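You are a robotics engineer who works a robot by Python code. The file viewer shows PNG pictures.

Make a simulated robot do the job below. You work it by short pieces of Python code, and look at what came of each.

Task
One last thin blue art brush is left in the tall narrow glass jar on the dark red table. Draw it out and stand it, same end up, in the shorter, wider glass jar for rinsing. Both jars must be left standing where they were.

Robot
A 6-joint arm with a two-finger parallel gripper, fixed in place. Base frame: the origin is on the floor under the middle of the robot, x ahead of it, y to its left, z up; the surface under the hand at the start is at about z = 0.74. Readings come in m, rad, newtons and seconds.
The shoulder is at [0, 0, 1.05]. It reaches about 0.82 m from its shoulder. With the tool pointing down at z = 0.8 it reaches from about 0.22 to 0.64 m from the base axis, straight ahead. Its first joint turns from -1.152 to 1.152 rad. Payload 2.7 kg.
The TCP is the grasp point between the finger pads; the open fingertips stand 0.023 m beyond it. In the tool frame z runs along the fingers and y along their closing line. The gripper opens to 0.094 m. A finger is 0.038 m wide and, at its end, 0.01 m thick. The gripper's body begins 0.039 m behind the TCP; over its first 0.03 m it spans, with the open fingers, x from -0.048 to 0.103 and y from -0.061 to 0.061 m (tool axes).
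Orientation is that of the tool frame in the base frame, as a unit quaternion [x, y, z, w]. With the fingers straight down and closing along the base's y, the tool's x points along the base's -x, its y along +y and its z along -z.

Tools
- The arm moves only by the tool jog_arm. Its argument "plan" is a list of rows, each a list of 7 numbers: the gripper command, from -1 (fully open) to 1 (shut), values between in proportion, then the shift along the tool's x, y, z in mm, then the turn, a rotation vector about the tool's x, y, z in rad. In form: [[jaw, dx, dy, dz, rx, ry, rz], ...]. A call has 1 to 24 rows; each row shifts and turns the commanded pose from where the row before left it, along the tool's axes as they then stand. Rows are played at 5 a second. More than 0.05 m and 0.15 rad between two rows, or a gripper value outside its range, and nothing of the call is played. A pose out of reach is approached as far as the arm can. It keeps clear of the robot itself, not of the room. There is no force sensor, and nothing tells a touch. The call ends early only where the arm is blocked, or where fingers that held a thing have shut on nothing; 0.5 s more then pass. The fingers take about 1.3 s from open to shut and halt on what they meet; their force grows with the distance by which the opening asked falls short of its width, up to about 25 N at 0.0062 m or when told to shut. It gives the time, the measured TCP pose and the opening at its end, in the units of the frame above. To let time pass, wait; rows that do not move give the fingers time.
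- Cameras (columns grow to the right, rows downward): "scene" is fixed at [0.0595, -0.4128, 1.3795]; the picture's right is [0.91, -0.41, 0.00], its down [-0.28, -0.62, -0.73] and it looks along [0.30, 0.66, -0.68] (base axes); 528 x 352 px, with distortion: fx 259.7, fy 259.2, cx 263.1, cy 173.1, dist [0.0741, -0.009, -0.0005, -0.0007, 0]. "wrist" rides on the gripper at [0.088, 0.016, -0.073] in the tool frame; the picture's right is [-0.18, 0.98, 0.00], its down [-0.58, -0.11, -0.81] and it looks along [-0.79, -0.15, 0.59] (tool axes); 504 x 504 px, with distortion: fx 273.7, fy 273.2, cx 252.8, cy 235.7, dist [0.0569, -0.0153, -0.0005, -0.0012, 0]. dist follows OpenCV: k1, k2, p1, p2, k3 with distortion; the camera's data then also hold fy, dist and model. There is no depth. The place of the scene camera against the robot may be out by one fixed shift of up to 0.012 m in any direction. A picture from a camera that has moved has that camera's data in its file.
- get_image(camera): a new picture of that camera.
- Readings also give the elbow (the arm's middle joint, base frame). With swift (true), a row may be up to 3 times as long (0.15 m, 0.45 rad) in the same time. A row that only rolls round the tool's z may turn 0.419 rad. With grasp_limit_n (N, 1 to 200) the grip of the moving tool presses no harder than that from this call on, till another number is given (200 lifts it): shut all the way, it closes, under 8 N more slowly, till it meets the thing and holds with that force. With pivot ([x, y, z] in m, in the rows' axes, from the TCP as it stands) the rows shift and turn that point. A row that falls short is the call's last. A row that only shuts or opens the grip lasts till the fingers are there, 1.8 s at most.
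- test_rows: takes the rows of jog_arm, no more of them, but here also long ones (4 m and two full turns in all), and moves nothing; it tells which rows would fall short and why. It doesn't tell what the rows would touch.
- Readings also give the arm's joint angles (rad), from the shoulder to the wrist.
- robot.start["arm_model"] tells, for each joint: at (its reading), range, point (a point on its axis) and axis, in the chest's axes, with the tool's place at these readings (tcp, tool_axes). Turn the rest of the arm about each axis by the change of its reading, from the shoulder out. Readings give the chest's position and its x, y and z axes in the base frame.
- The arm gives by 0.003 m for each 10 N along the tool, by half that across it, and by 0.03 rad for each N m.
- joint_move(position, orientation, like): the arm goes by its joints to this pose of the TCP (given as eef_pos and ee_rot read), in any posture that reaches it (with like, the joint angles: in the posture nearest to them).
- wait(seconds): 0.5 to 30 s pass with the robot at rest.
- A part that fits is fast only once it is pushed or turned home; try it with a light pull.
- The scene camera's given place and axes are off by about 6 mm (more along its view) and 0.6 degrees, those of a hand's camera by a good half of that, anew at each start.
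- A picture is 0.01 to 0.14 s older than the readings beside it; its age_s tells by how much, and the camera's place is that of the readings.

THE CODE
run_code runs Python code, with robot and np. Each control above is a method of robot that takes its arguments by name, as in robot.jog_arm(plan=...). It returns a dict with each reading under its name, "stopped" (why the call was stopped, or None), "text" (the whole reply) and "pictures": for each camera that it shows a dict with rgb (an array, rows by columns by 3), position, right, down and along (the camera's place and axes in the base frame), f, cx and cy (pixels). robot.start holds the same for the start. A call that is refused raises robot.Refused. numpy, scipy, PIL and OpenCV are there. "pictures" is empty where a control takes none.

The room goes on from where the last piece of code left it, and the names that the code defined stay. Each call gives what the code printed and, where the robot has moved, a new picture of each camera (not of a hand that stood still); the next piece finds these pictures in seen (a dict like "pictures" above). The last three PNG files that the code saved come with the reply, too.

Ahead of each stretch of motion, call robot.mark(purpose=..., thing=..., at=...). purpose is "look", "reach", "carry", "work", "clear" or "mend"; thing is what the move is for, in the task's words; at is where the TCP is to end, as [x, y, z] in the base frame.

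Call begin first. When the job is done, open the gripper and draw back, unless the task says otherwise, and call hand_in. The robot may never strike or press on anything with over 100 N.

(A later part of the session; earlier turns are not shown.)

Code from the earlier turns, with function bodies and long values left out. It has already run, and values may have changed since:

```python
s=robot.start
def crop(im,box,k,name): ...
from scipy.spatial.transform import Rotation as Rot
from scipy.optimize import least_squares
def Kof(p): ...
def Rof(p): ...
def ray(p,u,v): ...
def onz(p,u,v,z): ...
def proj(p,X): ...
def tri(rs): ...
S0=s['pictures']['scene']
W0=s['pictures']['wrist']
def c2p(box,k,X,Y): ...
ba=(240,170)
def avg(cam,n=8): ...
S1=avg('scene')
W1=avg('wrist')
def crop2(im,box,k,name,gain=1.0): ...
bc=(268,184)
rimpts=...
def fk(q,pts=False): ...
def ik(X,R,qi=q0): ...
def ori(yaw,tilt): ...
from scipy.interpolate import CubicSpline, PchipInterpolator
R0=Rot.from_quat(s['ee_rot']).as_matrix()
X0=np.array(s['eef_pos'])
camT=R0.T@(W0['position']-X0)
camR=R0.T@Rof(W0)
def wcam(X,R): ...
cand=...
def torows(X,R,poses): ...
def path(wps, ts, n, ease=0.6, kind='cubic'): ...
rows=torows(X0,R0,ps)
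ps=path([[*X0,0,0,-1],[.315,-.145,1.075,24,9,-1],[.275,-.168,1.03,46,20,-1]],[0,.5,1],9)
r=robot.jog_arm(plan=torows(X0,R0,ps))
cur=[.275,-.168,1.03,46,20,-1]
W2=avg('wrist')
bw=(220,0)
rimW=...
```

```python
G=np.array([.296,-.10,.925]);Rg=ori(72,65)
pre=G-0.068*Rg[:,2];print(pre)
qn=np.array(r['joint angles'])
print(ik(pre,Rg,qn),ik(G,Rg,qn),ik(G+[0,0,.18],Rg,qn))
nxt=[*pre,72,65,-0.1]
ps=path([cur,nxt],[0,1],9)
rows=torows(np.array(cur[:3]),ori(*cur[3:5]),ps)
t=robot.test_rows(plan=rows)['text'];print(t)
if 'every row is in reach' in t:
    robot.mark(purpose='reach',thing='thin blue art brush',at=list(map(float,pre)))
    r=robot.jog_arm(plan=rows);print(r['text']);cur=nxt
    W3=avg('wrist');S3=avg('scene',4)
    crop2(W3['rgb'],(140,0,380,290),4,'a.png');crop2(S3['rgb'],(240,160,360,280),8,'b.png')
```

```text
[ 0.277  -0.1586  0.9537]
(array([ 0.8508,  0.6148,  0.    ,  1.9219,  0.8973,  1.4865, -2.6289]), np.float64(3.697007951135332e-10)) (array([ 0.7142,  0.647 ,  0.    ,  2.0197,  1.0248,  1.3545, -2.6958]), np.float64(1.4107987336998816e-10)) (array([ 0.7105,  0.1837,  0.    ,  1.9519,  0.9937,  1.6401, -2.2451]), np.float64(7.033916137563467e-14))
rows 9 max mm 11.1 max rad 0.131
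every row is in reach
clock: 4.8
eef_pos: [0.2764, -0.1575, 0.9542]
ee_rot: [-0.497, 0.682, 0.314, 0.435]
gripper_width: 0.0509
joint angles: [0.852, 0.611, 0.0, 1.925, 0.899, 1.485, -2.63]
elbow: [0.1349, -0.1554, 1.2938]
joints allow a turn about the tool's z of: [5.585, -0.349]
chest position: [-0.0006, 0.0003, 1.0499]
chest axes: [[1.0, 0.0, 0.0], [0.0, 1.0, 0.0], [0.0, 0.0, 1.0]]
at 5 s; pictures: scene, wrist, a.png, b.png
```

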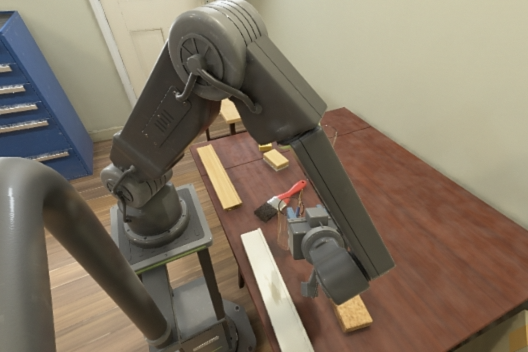

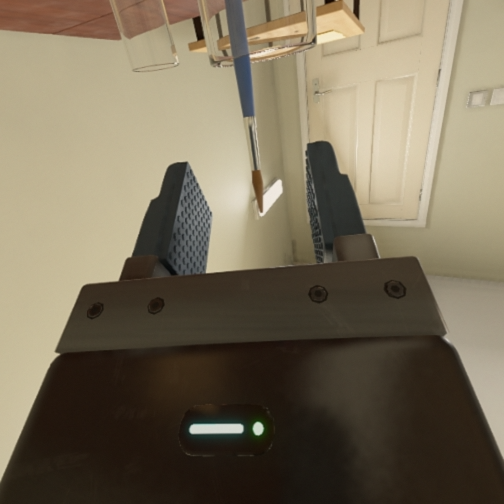

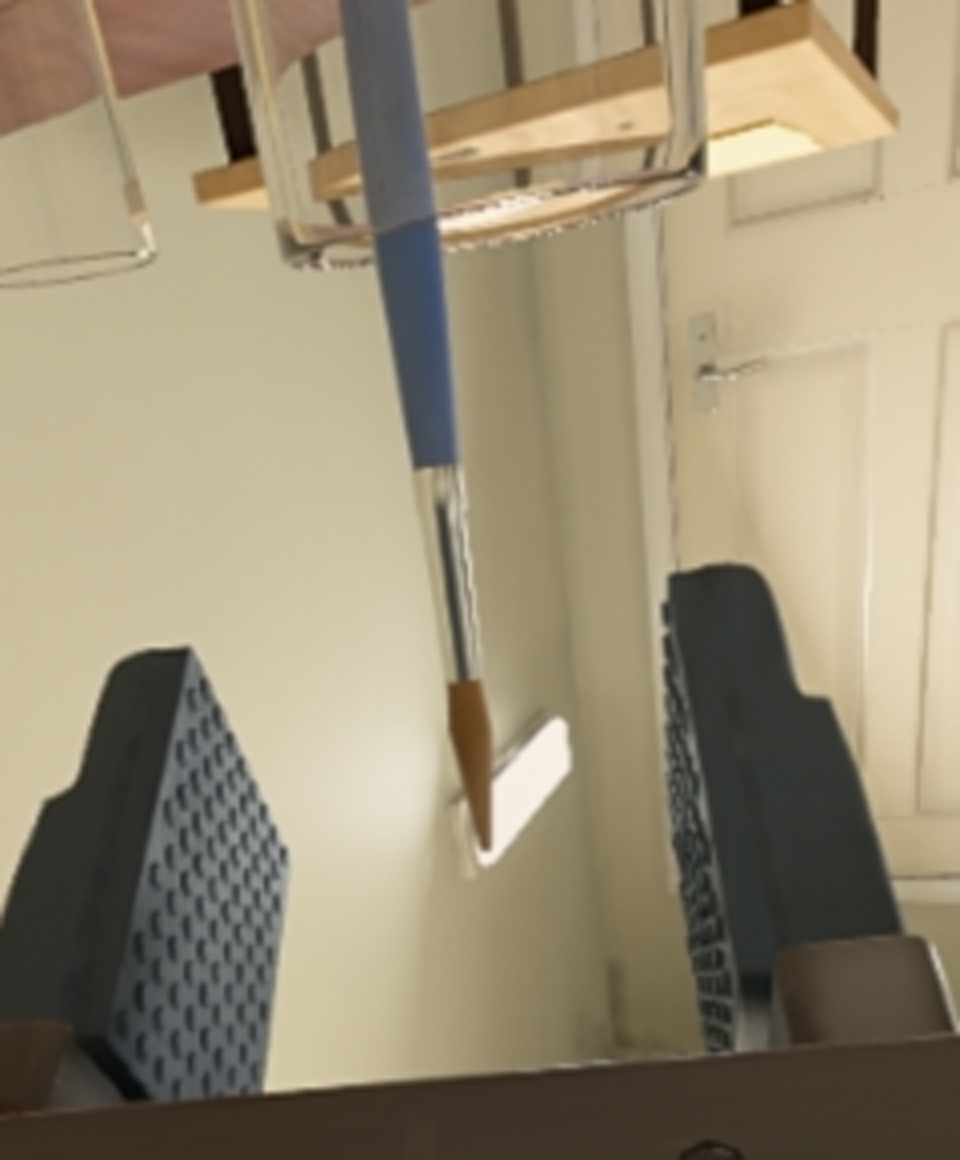

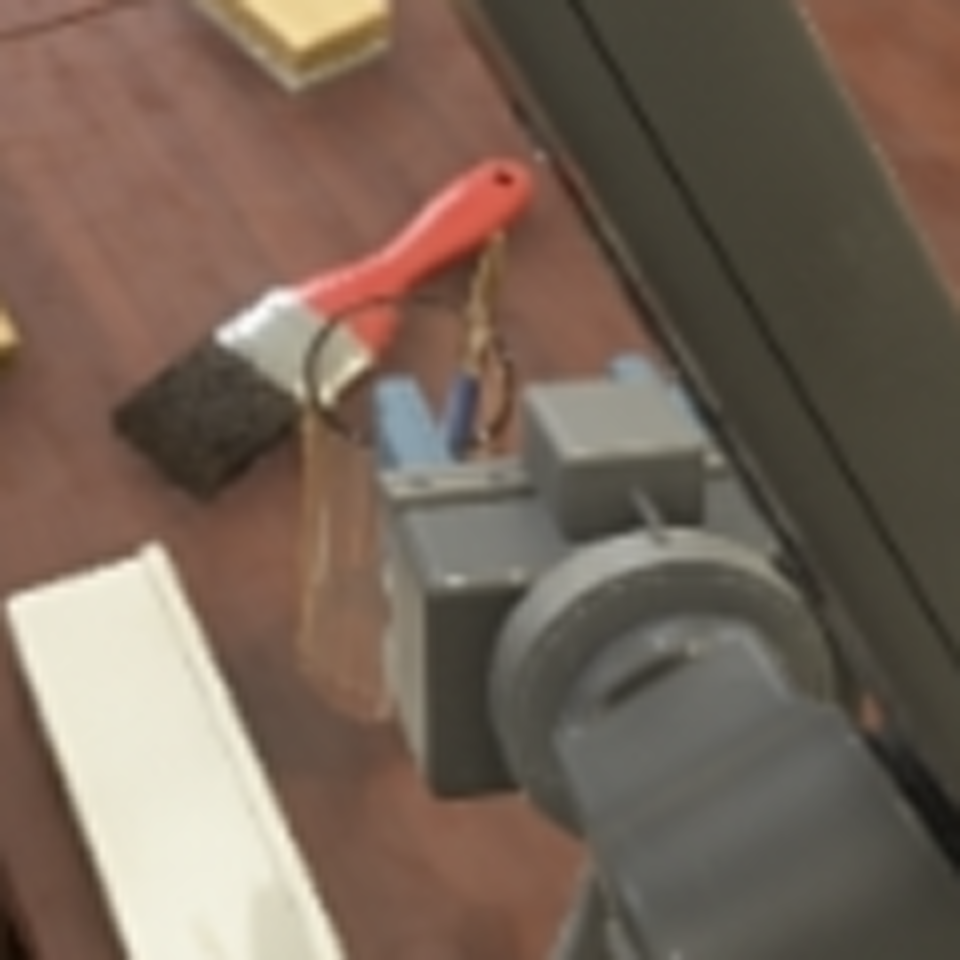

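```python
b3=(140,0)
for nm,a,b,c in (('tip',(545,85),(428,876),(486,852)),('bristle base',(519,235),(417,695),(465,678)),('ferrule base',(490,365),(406,526),(436,464))):
    print(nm,tri([ray(W3,*c2p(b3,4,*c)),ray(W2,*c2p(bw,5,*b))]),tri([ray(W3,*c2p(b3,4,*c)),ray(S1,*c2p(bc,16,*a))]))
X3=np.array(r['eef_pos']);R3=Rot.from_quat(r['ee_rot']).as_matrix()
for sy in(-1,1):
    print((proj(W3,[X3+R3@[.019,sy*.02545,.023],X3+R3@[-.019,sy*.02545,.023]])+.5-b3)*4)
print(W3['position'],wcam(X3,R3)['position'])
crop2(W3['rgb'],(100,0,330,90),6,'a.png',1.5);
crop2(W1['rgb'],(255,45,350,140),10,'b.png');
crop2(S1['rgb'],(318,182,370,230),18,'c.png');
```

```text
tip (array([ 0.2988, -0.1   ,  0.9786]), [np.float64(0.0007818630505363157), np.float64(0.0007818630505362627)]) (array([ 0.2945, -0.1008,  0.9768]), [np.float64(0.002876631696939751), np.float64(0.0028766316969396945)])
bristle base (array([ 0.2983, -0.0983,  0.9499]), [np.float64(0.0006949656989395338), np.float64(0.0006949656989397101)]) (array([ 0.2932, -0.1013,  0.948 ]), [np.float64(0.0027292020954531545), np.float64(0.002729202095453077)])
ferrule base (array([ 0.2986, -0.0957,  0.92  ]), [np.float64(0.0006151007195314684), np.float64(0.0006151007195314797)]) (array([ 0.2928, -0.0998,  0.9188]), [np.float64(0.0029927741964503748), np.float64(0.002992774196450334)])
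[[180.2989 630.7296]
 [289.3863 859.3668]]
[[662.142  554.0899]
 [671.2868 811.7945]]
[ 0.2281 -0.2511  0.906 ] [ 0.229  -0.2508  0.9057]
at 5 s; pictures: a.png, b.png, c.png
```

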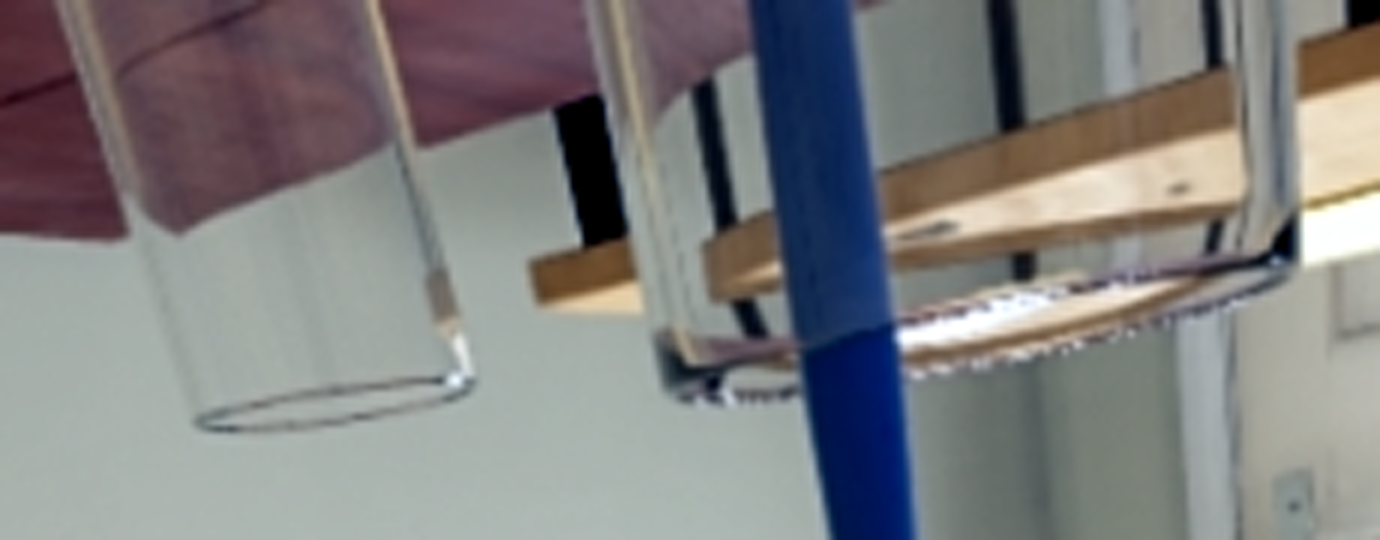

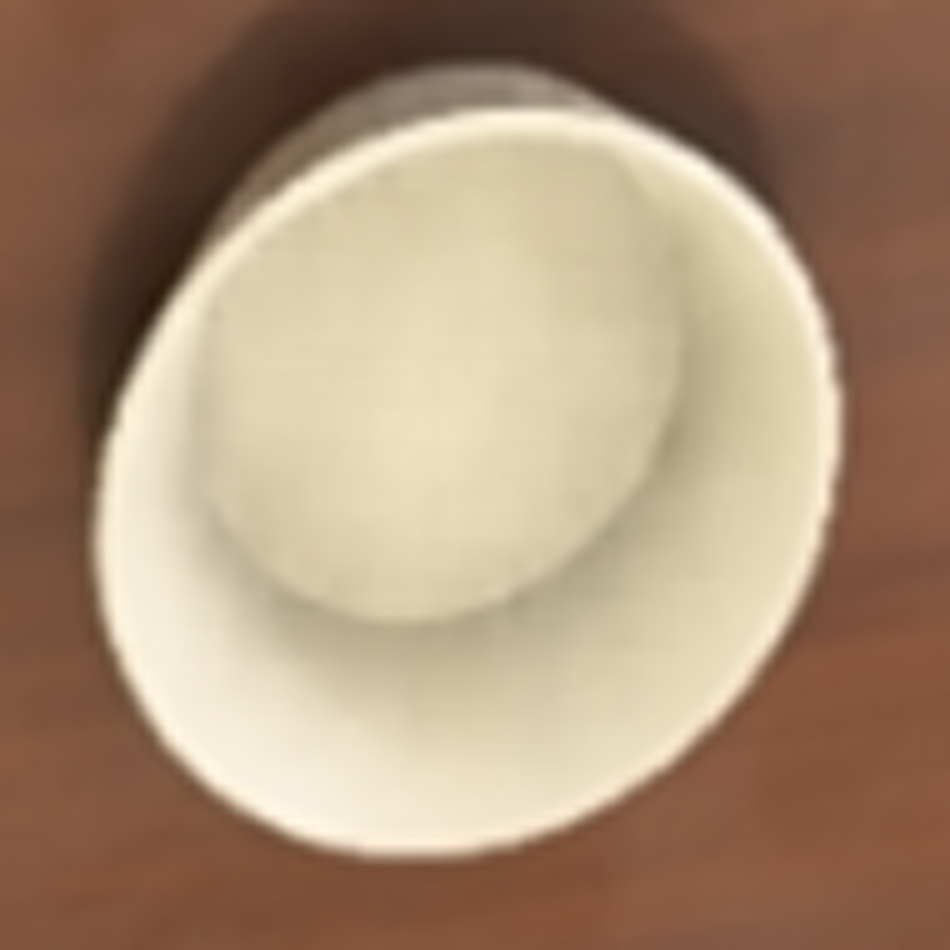

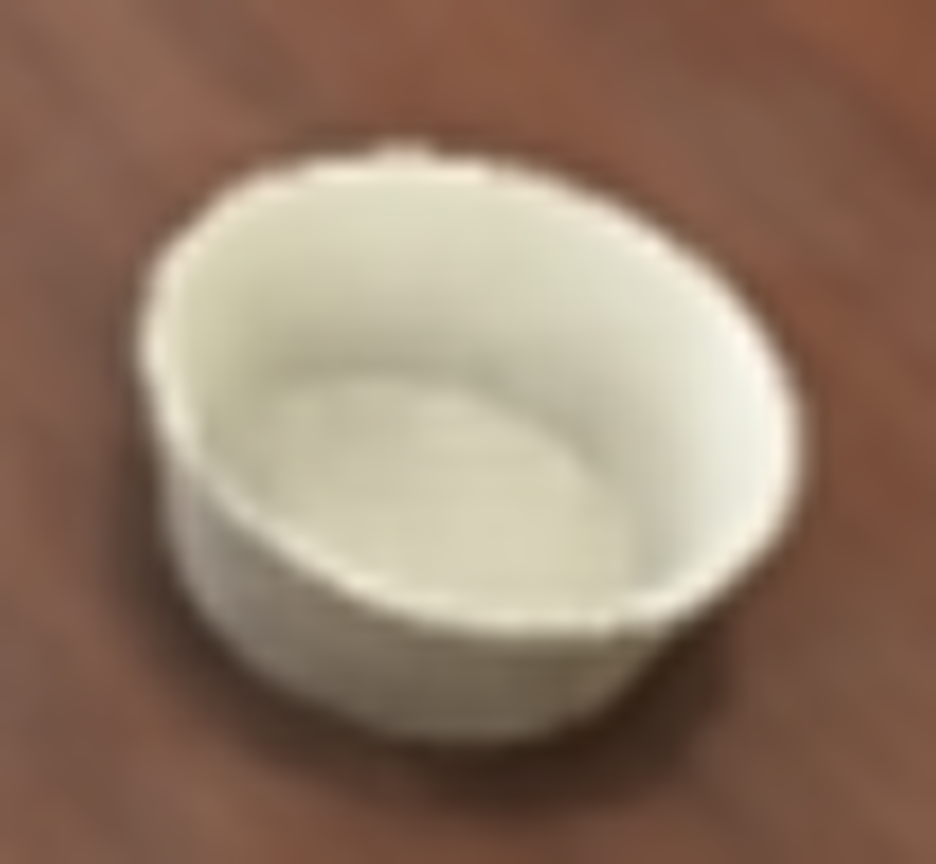

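```python
def P_(box,k,l): return [c2p(box,k,*q) for q in l]
cams={'S':S1,'W0':W1,'W2':W2,'W3':W3}
circ=[ # (name,cam,pts)
('tall','S',P_(bc,16,rimpts)),('tall','W2',P_(bw,5,rimW)),('tall','W3',P_((100,0),6,[(675,388),(750,400),(940,372),(1100,338),(1230,298),(1285,268),(1180,272),(850,335)])),
('tallb','S',P_(bc,16,[(145,920),(170,980),(230,1025),(315,1055),(380,1045),(445,1020)])),
('wide','S',P_((300,120),20,[(300,255),(340,297),(410,330),(550,350),(660,332),(720,298),(745,255),(715,190),(660,148)])),
('wide','W0',P_((404,70),8,[(795,530),(740,553),(660,595),(570,655),(500,730),(472,800),(490,850),(560,878),(650,876),(745,850)])),
('wide','W2',P_((262,158),13,[(228,775),(250,750),(310,722),(440,686),(590,681),(660,702),(688,735),(640,785),(560,815),(295,828)])),
('wide','W3',P_((100,0),6,[(197,423),(250,403),(340,387),(420,378),(472,381),(420,405),(340,420),(240,429)])),
('wideb','S',P_((300,120),20,[(240,700),(270,625),(370,582),(480,592),(570,640),(620,720),(570,790),(470,812),(350,795),(275,750)])),
('wideb','W0',P_((404,70),8,[(270,440),(310,350),(400,265),(500,208),(590,185),(697,280),(660,370),(570,455),(470,512),(370,528),(300,505)])),
('wideb','W2',P_((262,158),13,[(250,180),(340,140),(440,128),(510,130),(540,260),(460,305),(360,323),(270,308),(205,240)])),
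('bowl','S',P_((318,182),18,[(138,340),(170,250),(260,175),(400,152),(540,172),(670,240),(765,335),(803,440),(770,535),(680,612),(540,638),(400,615),(250,530),(170,440)])),
('bowl','W0',P_((255,45),10,[(93,530),(120,400),(200,265),(330,160),(520,107),(680,145),(790,245),(843,410),(810,570),(715,725),(570,825),(410,858),(260,825),(140,710)])),
('bowl','W2',P_((170,70),10,[(148,520),(185,425),(300,335),(480,298),(650,330),(780,415),(843,540),(800,660),(680,742),(520,772),(350,742),(215,655)])),
]
pts=[('tip','S',c2p(bc,16,545,85)),('tip','W2',c2p(bw,5,428,874)),('tip','W3',c2p(b3,4,486,852)),
('fer','S',c2p(bc,16,490,360)),('fer','W2',c2p(bw,5,406,526)),('fer','W3',c2p(b3,4,436,464)),
('bri','W2',c2p(bw,5,417,695)),('bri','W3',c2p(b3,4,465,678)),
('hole','S',c2p(ba,10,629,122)),('hole','W0',(421,24.5)),('hole','W2',c2p(bw,5,444,639)),
('corner','W2',c2p((262,158),13,315,905)),('corner','S',(345,107))]
cn=['tall','wide','bowl'];pn=['tip','fer','bri','hole','corner']
def adj(p,e):
    q={k:p[k] for k in('f','fy','cx','cy','dist')};M0=Rof(p);M=M0@Rot.from_rotvec(e[3:]).as_matrix()
    q.update(position=p['position']+M0@e[:3],right=M[:,0],down=M[:,1],along=M[:,2]);return q
def unpack(v):
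    eS,eW=v[:6],v[6:12];C={'tall':v[12:16],'wide':v[16:20],'bowl':v[20:24]}
    C['tallb']=np.r_[v[12:14],v[24],v[15]+.001];C['wideb']=np.r_[v[16:18],v[25],v[26]]
    Pp={n:v[27+3*i:30+3*i] for i,n in enumerate(pn)}
    ex=v[42:].reshape(-1,6);cs={'S':adj(S1,eS)}
    for i,k in enumerate([k for k in cams if k!='S']): cs[k]=adj(cams[k],eW+ex[i])
    return eS,eW,C,Pp,ex,cs
def res(v):
    eS,eW,C,Pp,ex,cs=unpack(v);o=[eS[:3]/.007,eS[3:]/.008,eW[:3]/.003,eW[3:]/.005,(ex[:,:3]/.0006).ravel(),(ex[:,3:]/.002).ravel(),[(v[24]-.74)/.006,(v[25]-v[24]-.004)/.003]]
    for n,c,l in circ:
        cc=C[n];Pz=np.array([onz(cs[c],*q,cc[2]) for q in l])
        th=np.linspace(0,2*np.pi,181);uv=proj(cs[c],np.c_[cc[0]+cc[3]*np.cos(th),cc[1]+cc[3]*np.sin(th),np.full(181,cc[2])]).astype(np.float64)
        a=uv[:-1];d=uv[1:]-a;rr=[]
        for q in l:
            t=np.clip(((q-a)*d).sum(1)/(d*d).sum(1),0,1);e=q-a-d*t[:,None];i=np.argmin((e*e).sum(1))
            rr.append(np.linalg.norm(e[i])*np.sign(d[i,0]*e[i,1]-d[i,1]*e[i,0]))
        o.append(np.array(rr)/.7)
    for n,c,q in pts: o.append((proj(cs[c],Pp[n])[0]-q)/(.7 if n!='corner' else 2))
    w=adj(wcam(np.zeros(3),np.eye(3)),eW)
    for y,q in ((-.02545,c2p(b3,4,189,646)),(.02545,c2p(b3,4,669,574)),(-.04695,(143,168)),(.04695,(361.5,134.5))):
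        o.append((proj(w,[.019,y,.023])[0]-q)/[1.5,3])
    return np.concatenate(o)
v0=np.r_[np.zeros(12),.298,-.068,.89,.03,.587,.208,.85,.038,.48,-.07,.79,.045,.74,.745,.036,.299,-.1,.978,.298,-.096,.92,.298,-.098,.95,.45,.1,.758,.9,.6,.74,np.zeros(18)]
f=least_squares(res,v0,x_scale=.001,loss='soft_l1');v=f.x
sd=np.sqrt(np.diag(np.linalg.inv(f.jac.T@f.jac)))
eS,eW,C,Pp,ex,cs=unpack(v);print(f.cost,len(f.fun),np.abs(f.fun).max());print(eS,eW,C,Pp,ex,sep='\n');print(sd[12:36])
```

```text
15.825686617531808 220 2.2359416608896203
[ 0.0041 -0.0009 -0.0019  0.0036  0.0034  0.0043]
[-0.0004 -0.0003 -0.0032  0.0003  0.0009 -0.0049]
{'tall': array([ 0.2954, -0.071 ,  0.8903,  0.0305]), 'wide': array([0.6003, 0.2129, 0.8506, 0.04  ]), 'bowl': array([ 0.4931, -0.0513,  0.7867,  0.0518]), 'tallb': array([ 0.2954, -0.071 ,  0.7452,  0.0315]), 'wideb': array([0.6003, 0.2129, 0.7425, 0.0364])}
{'tip': array([ 0.2984, -0.1005,  0.9776]), 'fer': array([ 0.2983, -0.0965,  0.9182]), 'bri': array([ 0.298 , -0.0988,  0.9486]), 'hole': array([0.4487, 0.1015, 0.7552]), 'corner': array([0.9147, 0.4797, 0.7412])}
[[ 0.0001 -0.0002 -0.      0.0003  0.0003  0.0003]
 [ 0.0001  0.0001 -0.0001  0.0006  0.0004 -0.0006]
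 [-0.0002  0.0001 -0.0001 -0.0008 -0.0005 -0.0003]]
[0.0008 0.0011 0.0009 0.0003 0.0027 0.0034 0.0019 0.0006 0.0018 0.0016
 0.002  0.0004 0.003  0.0027 0.0005 0.0008 0.001  0.0009 0.0008 0.0011
 0.0009 0.0008 0.0011 0.0009]
at 5 s; pictures: none, as the robot has not moved
```

```python
def go(wps,ts,n,extra=[],kind='cubic',ease=0.6,test=False,**kw):
    global cur,r
    ps=path([cur]+wps,ts,n,ease,kind)
    rows=torows(np.array(cur[:3]),ori(*cur[3:5]),ps)+extra
    t=robot.test_rows(plan=rows)['text'];print(t)
    if test or 'every row is in reach' not in t: return ps
    r=robot.jog_arm(plan=rows,**kw);print(r['text']);cur=list(wps[-1]);cur[5]=rows[-1][0]
    return ps
g=[.2980,-.0990,.9222]
robot.mark(purpose='reach',thing='thin blue art brush',at=g)
go([[*g,72,65,0.3]],[0,1],6,extra=[[.3,0,0,0,0,0,0],[1,0,0,0,0,0,0]],grasp_limit_n=15)
W4=avg('wrist');S4=avg('scene',4);r4=r
crop2(W4['rgb'],(130,0,400,290),4,'a.png');crop2(S4['rgb'],(240,160,360,280),8,'b.png');
```

```text
rows 6 max mm 14.9 max rad 0.0
every row is in reach
clock: 7.9
eef_pos: [0.298, -0.0979, 0.9219]
ee_rot: [-0.496, 0.682, 0.319, 0.433]
gripper_width: 0.0075
joint angles: [0.705, 0.656, 0.0, 2.018, 1.031, 1.347, -2.697]
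elbow: [0.1653, -0.1425, 1.2873]
joints allow a turn about the tool's z of: [5.585, -0.175]
chest position: [-0.0006, 0.0003, 1.0499]
chest axes: [[1.0, 0.0, 0.0], [0.0, 1.0, 0.0], [0.0, 0.0, 1.0]]
at 8 s; pictures: scene, wrist, a.png, b.png
```

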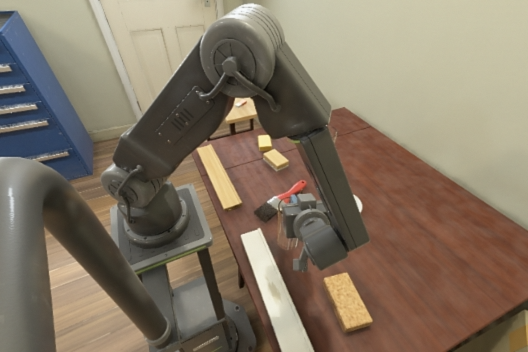

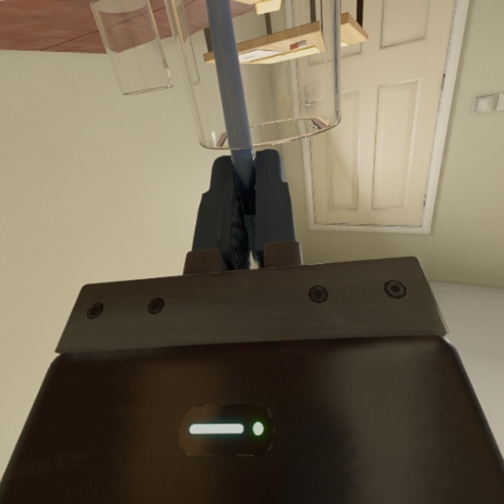

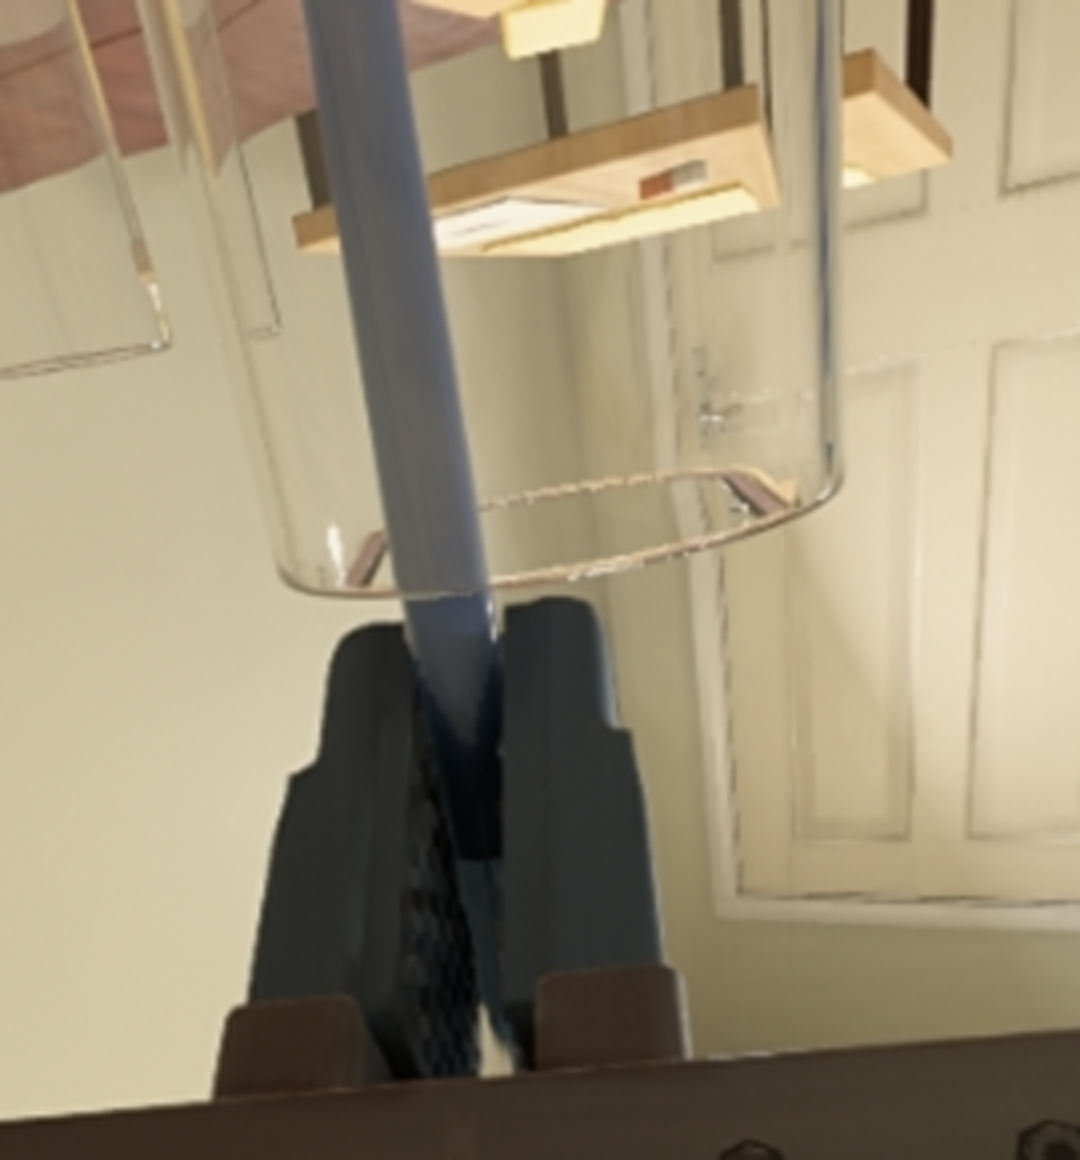

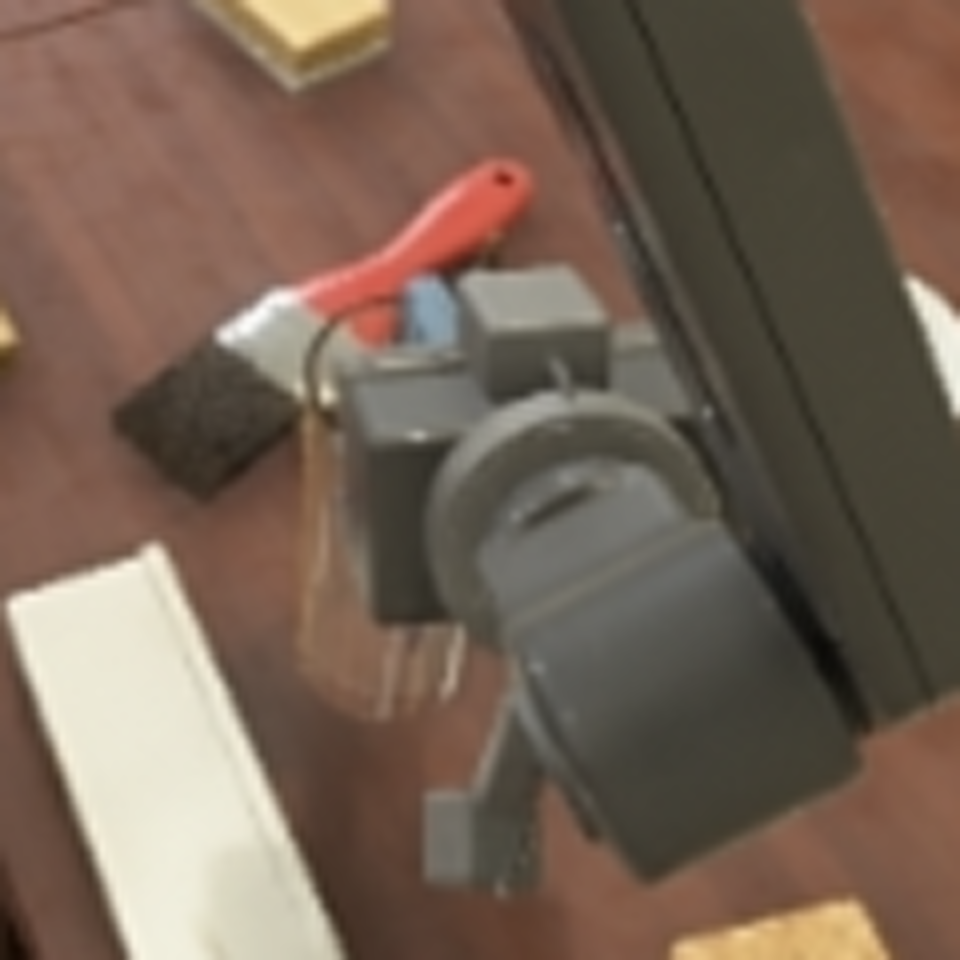

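```python
X4=np.array(r4['eef_pos']);R4=Rot.from_quat(r4['ee_rot']).as_matrix()
footT=R4.T@(np.array([.2995,-.085,.745])-X4);print('foot in tool',footT, 'tip',R4.T@(Pp['tip']-X4))
J=np.array([.600,.213])
Rh=ori(62,63);hov=np.r_[J-0.006*np.array([np.cos(1.08),np.sin(1.08)]),0.88]-Rh@footT;print(hov)
wps=[[.2970,-.0915,.965,72,65,1],[.2960,-.0895,1.04,72,65,1],[.2975,-.087,1.095,72,65,1],[.345,-.038,1.128,71,65,1],[.50,.112,1.118,65,64,1],[*hov,62,63,1]]
pp=np.array([cur]+wps)[:,:3];ts=np.r_[0,np.cumsum(np.linalg.norm(np.diff(pp,axis=0),axis=1)*[1.6,1.5,1.5,1.2,1,1])]
ps=go(wps,ts,24,test=True,ease=.55,kind='pchip')
q=np.array(r['joint angles'])
for X,R,j in ps:
    q,e=ik(X,R,q);print(X,X+R@footT,q.round(2))
```

```text
foot in tool [0.155  0.0015 0.0862] tip [-0.0495 -0.0009 -0.0256]
[0.5955 0.2014 1.0573]
rows 24 max mm 38.5 max rad 0.021
every row is in reach
[ 0.2978 -0.0968  0.9314] [ 0.3002 -0.0844  0.7545] [ 0.7   0.63  0.    2.03  1.03  1.36 -2.68]
[ 0.2975 -0.0943  0.9431] [ 0.2999 -0.0819  0.7662] [ 0.7   0.59  0.    2.04  1.03  1.37 -2.66]
[ 0.2971 -0.0921  0.9572] [ 0.2996 -0.0797  0.7802] [ 0.7   0.54  0.    2.05  1.03  1.39 -2.63]
[ 0.2968 -0.0911  0.9736] [ 0.2993 -0.0787  0.7966] [ 0.69  0.49  0.    2.06  1.02  1.41 -2.59]
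[ 0.2965 -0.0906  0.9923] [ 0.2989 -0.0781  0.8154] [ 0.69  0.44  0.    2.06  1.02  1.43 -2.54]
[ 0.2962 -0.0902  1.0131] [ 0.2986 -0.0777  0.8361] [ 0.69  0.38  0.    2.05  1.01  1.47 -2.49]
[ 0.296  -0.0897  1.0352] [ 0.2985 -0.0772  0.8583] [ 0.69  0.32  0.    2.04  1.01  1.5  -2.43]
[ 0.2962 -0.0889  1.0594] [ 0.2986 -0.0765  0.8825] [ 0.69  0.26  0.    2.03  1.01  1.54 -2.36]
[ 0.2969 -0.0879  1.0843] [ 0.2993 -0.0755  0.9074] [ 0.68  0.2   0.    2.    1.01  1.58 -2.29]
[ 0.3009 -0.0832  1.1036] [ 0.3034 -0.0708  0.9267] [ 0.67  0.16  0.    1.98  1.02  1.6  -2.23]
[ 0.3213 -0.0621  1.1207] [ 0.3238 -0.0497  0.9438] [ 0.59  0.14  0.    1.95  1.06  1.57 -2.14]
[ 0.3463 -0.0367  1.128 ] [ 0.349  -0.0243  0.9511] [ 0.5   0.14  0.    1.92  1.11  1.5  -2.08]
[ 0.3707 -0.0124  1.1276] [ 0.3735 -0.0003  0.9507] [ 0.41  0.16  0.    1.89  1.15  1.43 -2.03]
[0.3974 0.0137 1.1266] [0.4003 0.0254 0.9497] [ 0.32  0.19  0.    1.85  1.19  1.34 -1.98]
[0.4251 0.0405 1.125 ] [0.428  0.0516 0.948 ] [ 0.23  0.23  0.    1.79  1.22  1.25 -1.93]
[0.4524 0.0667 1.123 ] [0.4552 0.0771 0.9459] [ 0.15  0.28  0.    1.73  1.24  1.17 -1.89]
[0.4782 0.0913 1.1205] [0.4809 0.1011 0.9435] [ 0.08  0.34  0.    1.65  1.26  1.1  -1.84]
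[0.5015 0.1134 1.1178] [0.5041 0.1226 0.9407] [ 0.03  0.39  0.    1.58  1.26  1.05 -1.79]
[0.5224 0.1332 1.1115] [0.5249 0.1419 0.9344] [-0.02  0.45  0.    1.5   1.26  1.   -1.76]
[0.5415 0.1511 1.1012] [0.5438 0.1592 0.924 ] [-0.06  0.52  0.    1.44  1.26  0.95 -1.73]
[0.5584 0.167  1.089 ] [0.5606 0.1746 0.9118] [-0.09  0.58  0.    1.37  1.27  0.92 -1.71]
[0.5732 0.1807 1.0769] [0.5752 0.1878 0.8997] [-0.12  0.64  0.    1.31  1.27  0.89 -1.7 ]
[0.5856 0.1922 1.0661] [0.5874 0.1989 0.8888] [-0.14  0.69  0.    1.25  1.26  0.86 -1.68]
[0.5955 0.2014 1.0573] [0.5972 0.2077 0.88  ] [-0.15  0.74  0.    1.21  1.26  0.85 -1.66]
at 8 s; pictures: scene, wrist
```

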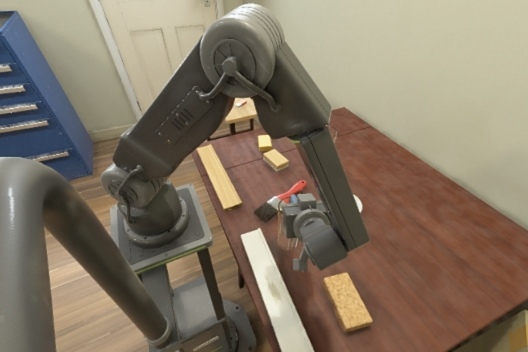

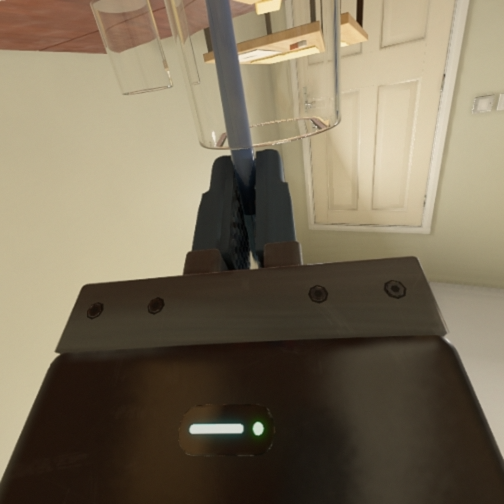

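```python
robot.mark(purpose='carry',thing='thin blue art brush',at=list(map(float,hov)))
ps=go(wps,ts,24,ease=.55,kind='pchip')
W5=avg('wrist');S5=avg('scene',6);r5=r
X5=np.array(r5['eef_pos']);R5=Rot.from_quat(r5['ee_rot']).as_matrix()
crop2(W5['rgb'],(130,0,400,290),4,'a.png');b5=(290,50,380,170);crop2(S5['rgb'],b5,10,'b.png',1.5);crop2(S5['rgb'],(300,105,350,168),18,'c.png',2.5)
print((proj(cs['S'],[X5+R5@footT,X5])+.5-b5[:2])*10)
```

```text
rows 24 max mm 38.5 max rad 0.021
every row is in reach
clock: 13.1
eef_pos: [0.5958, 0.2023, 1.0577]
ee_rot: [-0.438, 0.73, 0.272, 0.448]
gripper_width: 0.0075
joint angles: [-0.154, 0.74, 0.0, 1.201, 1.264, 0.852, -1.663]
elbow: [0.233, 0.0408, 1.2682]
joints allow a turn about the tool's z of: [4.538, -1.222]
chest position: [-0.0006, 0.0003, 1.0499]
chest axes: [[1.0, 0.0, 0.0], [0.0, 1.0, 0.0], [0.0, 0.0, 1.0]]
[[371.3088 748.7786]
 [484.475  252.4091]]
at 13 s; pictures: scene, wrist, a.png, b.png, c.png
```

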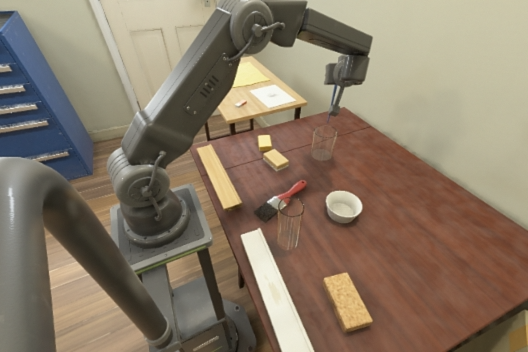

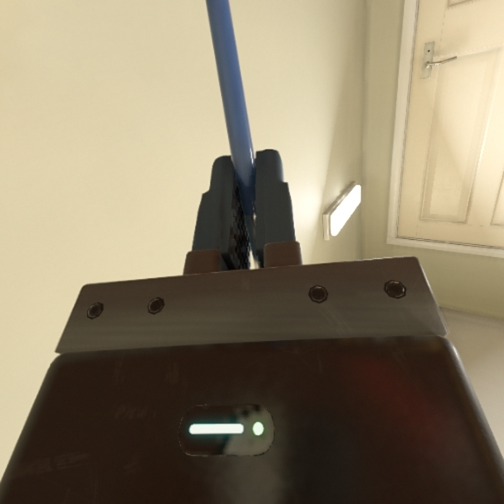

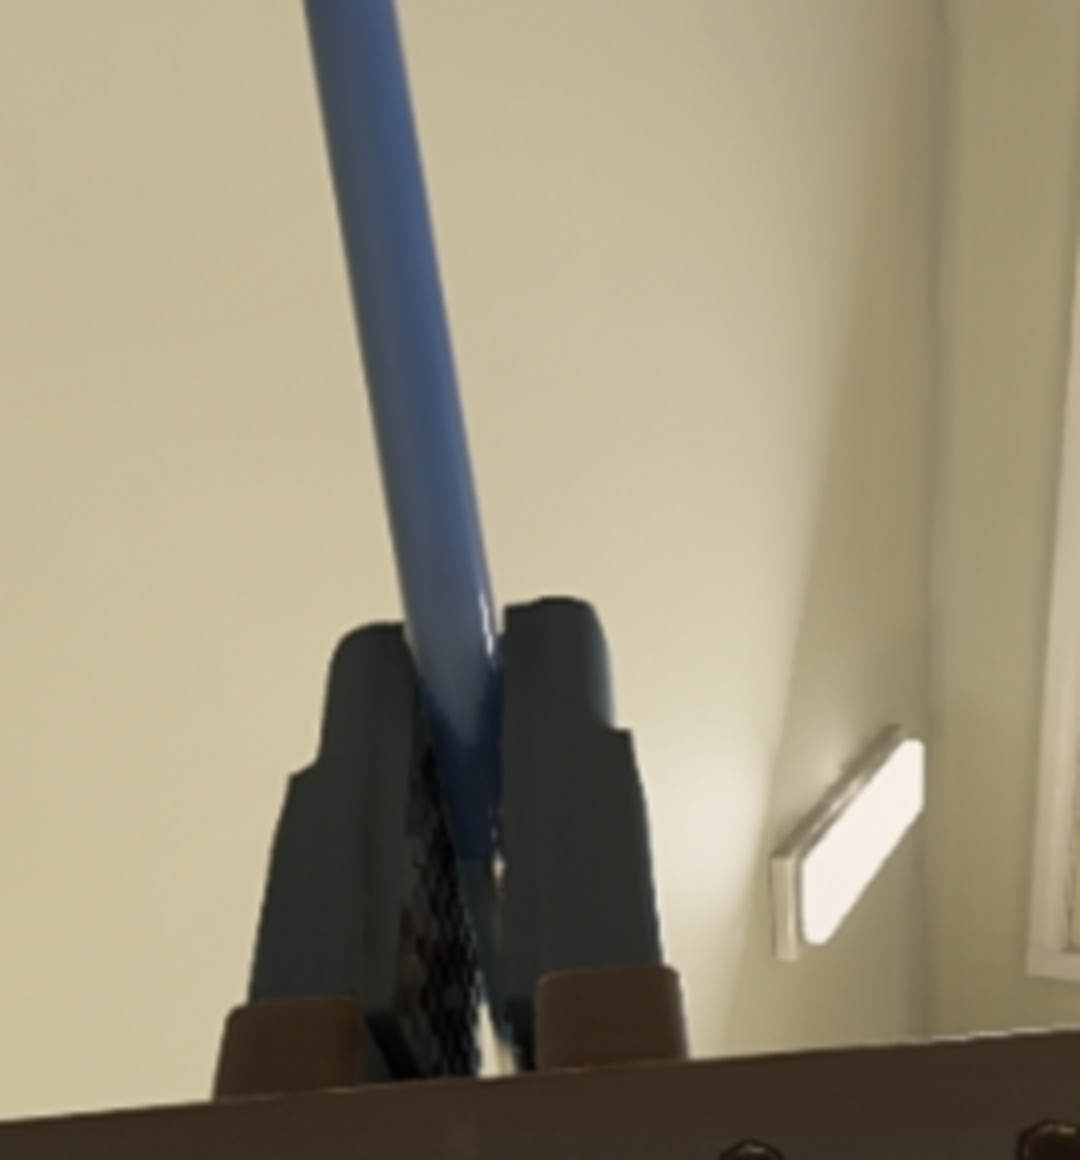

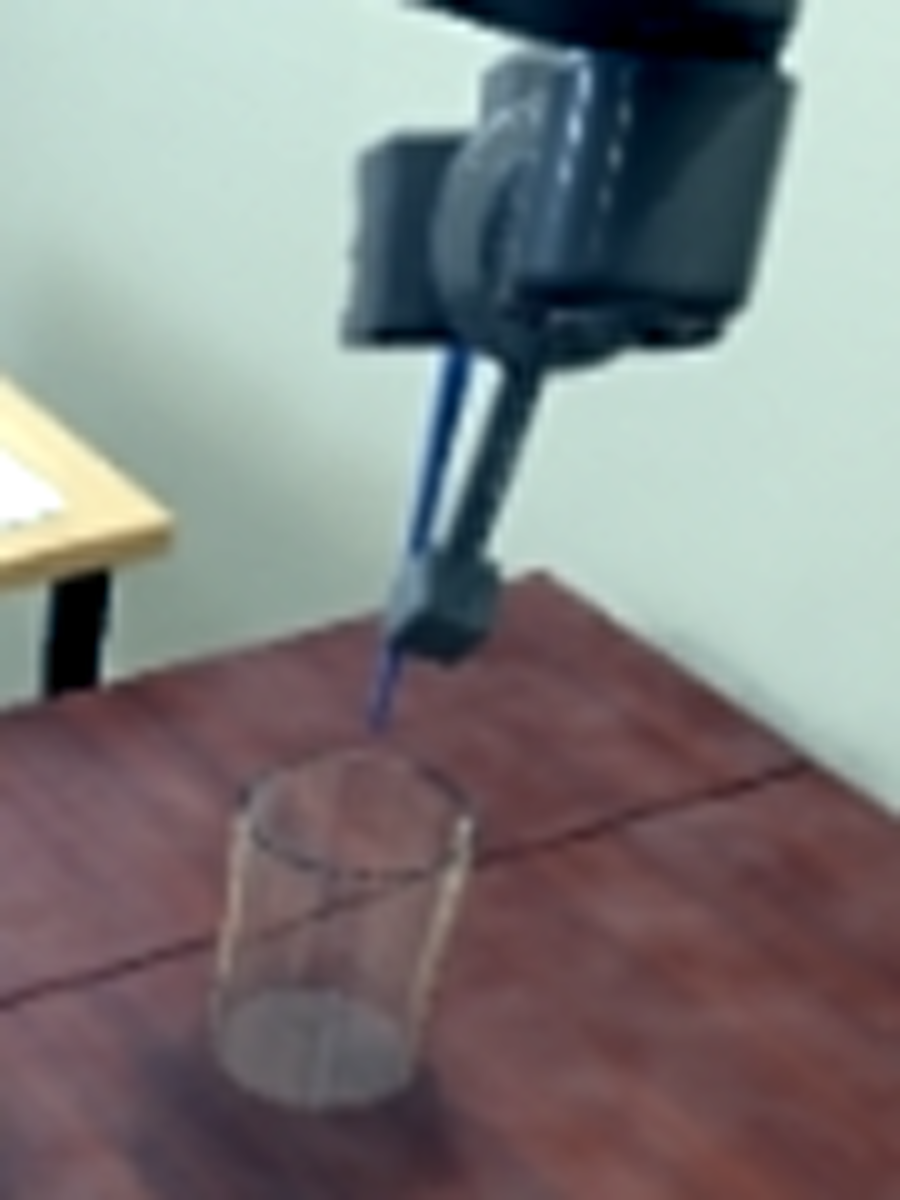

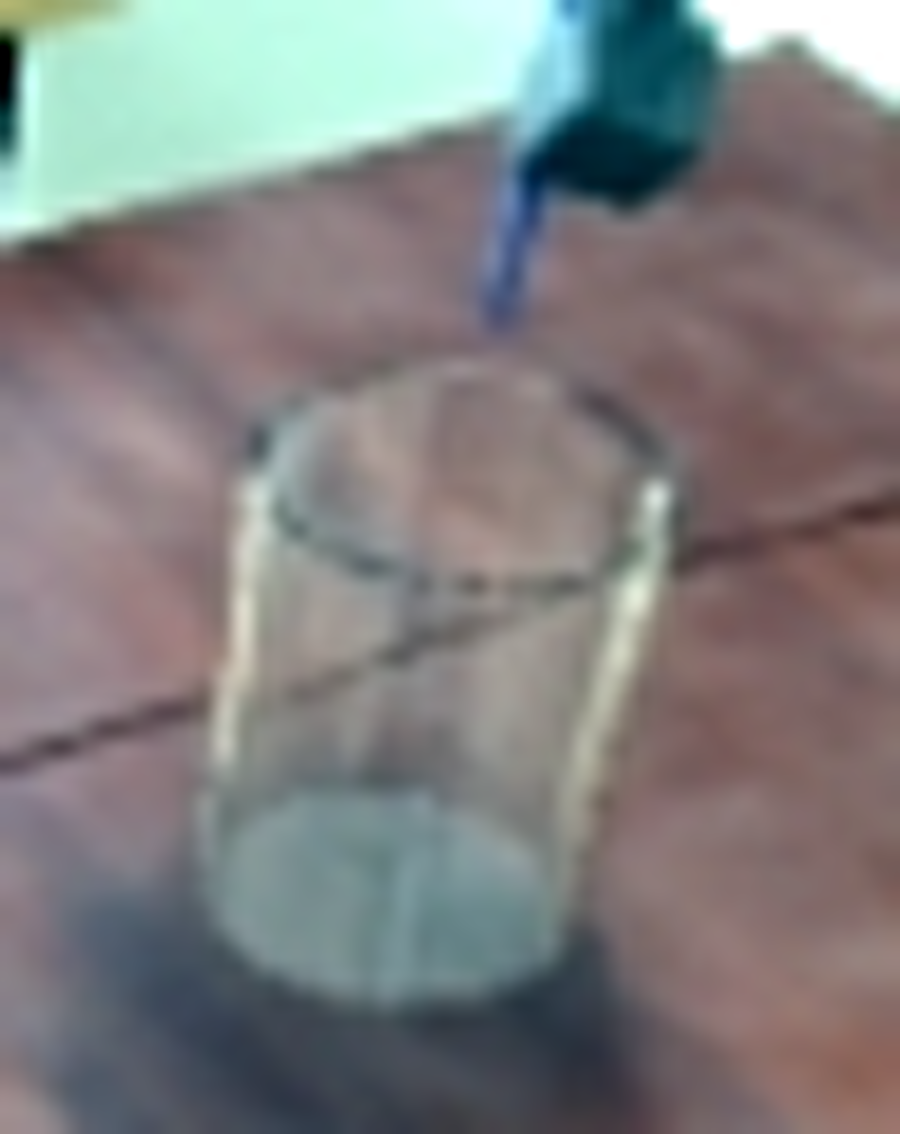

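```python
u=np.array([np.cos(np.radians(62)),np.sin(np.radians(62))])
def wp(off,z,tilt,j=1): return [*(np.r_[J+off*u,z]-ori(62,tilt)@footT),62,tilt,j]
wps=[wp(-.010,.815,50),wp(-.024,.748,36)];print(wps)
robot.mark(purpose='carry',thing='thin blue art brush',at=list(map(float,wps[-1][:3])))
ps=go(wps,[0,.5,1],11,ease=.85)
W6=avg('wrist');S6=avg('scene',6);r6=r
X6=np.array(r6['eef_pos']);R6=Rot.from_quat(r6['ee_rot']).as_matrix()
crop2(W6['rgb'],(110,0,380,290),4,'a.png');b6=(295,95,365,170);crop2(S6['rgb'],b6,14,'b.png',2)
print((proj(cs['S'],[X6+R6@footT,X6])+.5-b6[:2])*14)
```

```text
[[np.float64(0.6124405865663428), np.float64(0.2331692548726819), np.float64(0.9891485717157301), 62, 50, 1], [np.float64(0.6251777428005205), np.float64(0.25712436169555064), np.float64(0.9088352100087753), 62, 36, 1]]
rows 11 max mm 20.9 max rad 0.061
every row is in reach
clock: 15.8
eef_pos: [0.6262, 0.2575, 0.91]
ee_rot: [-0.491, 0.814, 0.162, 0.264]
gripper_width: 0.0075
joint angles: [-0.347, 1.134, 0.0, 0.799, 0.585, 0.806, -1.061]
elbow: [0.2843, 0.1011, 1.1618]
joints allow a turn about the tool's z of: [4.014, -1.92]
chest position: [-0.0006, 0.0003, 1.0499]
chest axes: [[1.0, 0.0, 0.0], [0.0, 1.0, 0.0], [0.0, 0.0, 1.0]]
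[[381.5277 870.5769]
 [456.9126 200.522 ]]
at 16 s; pictures: scene, wrist, a.png, b.png
```

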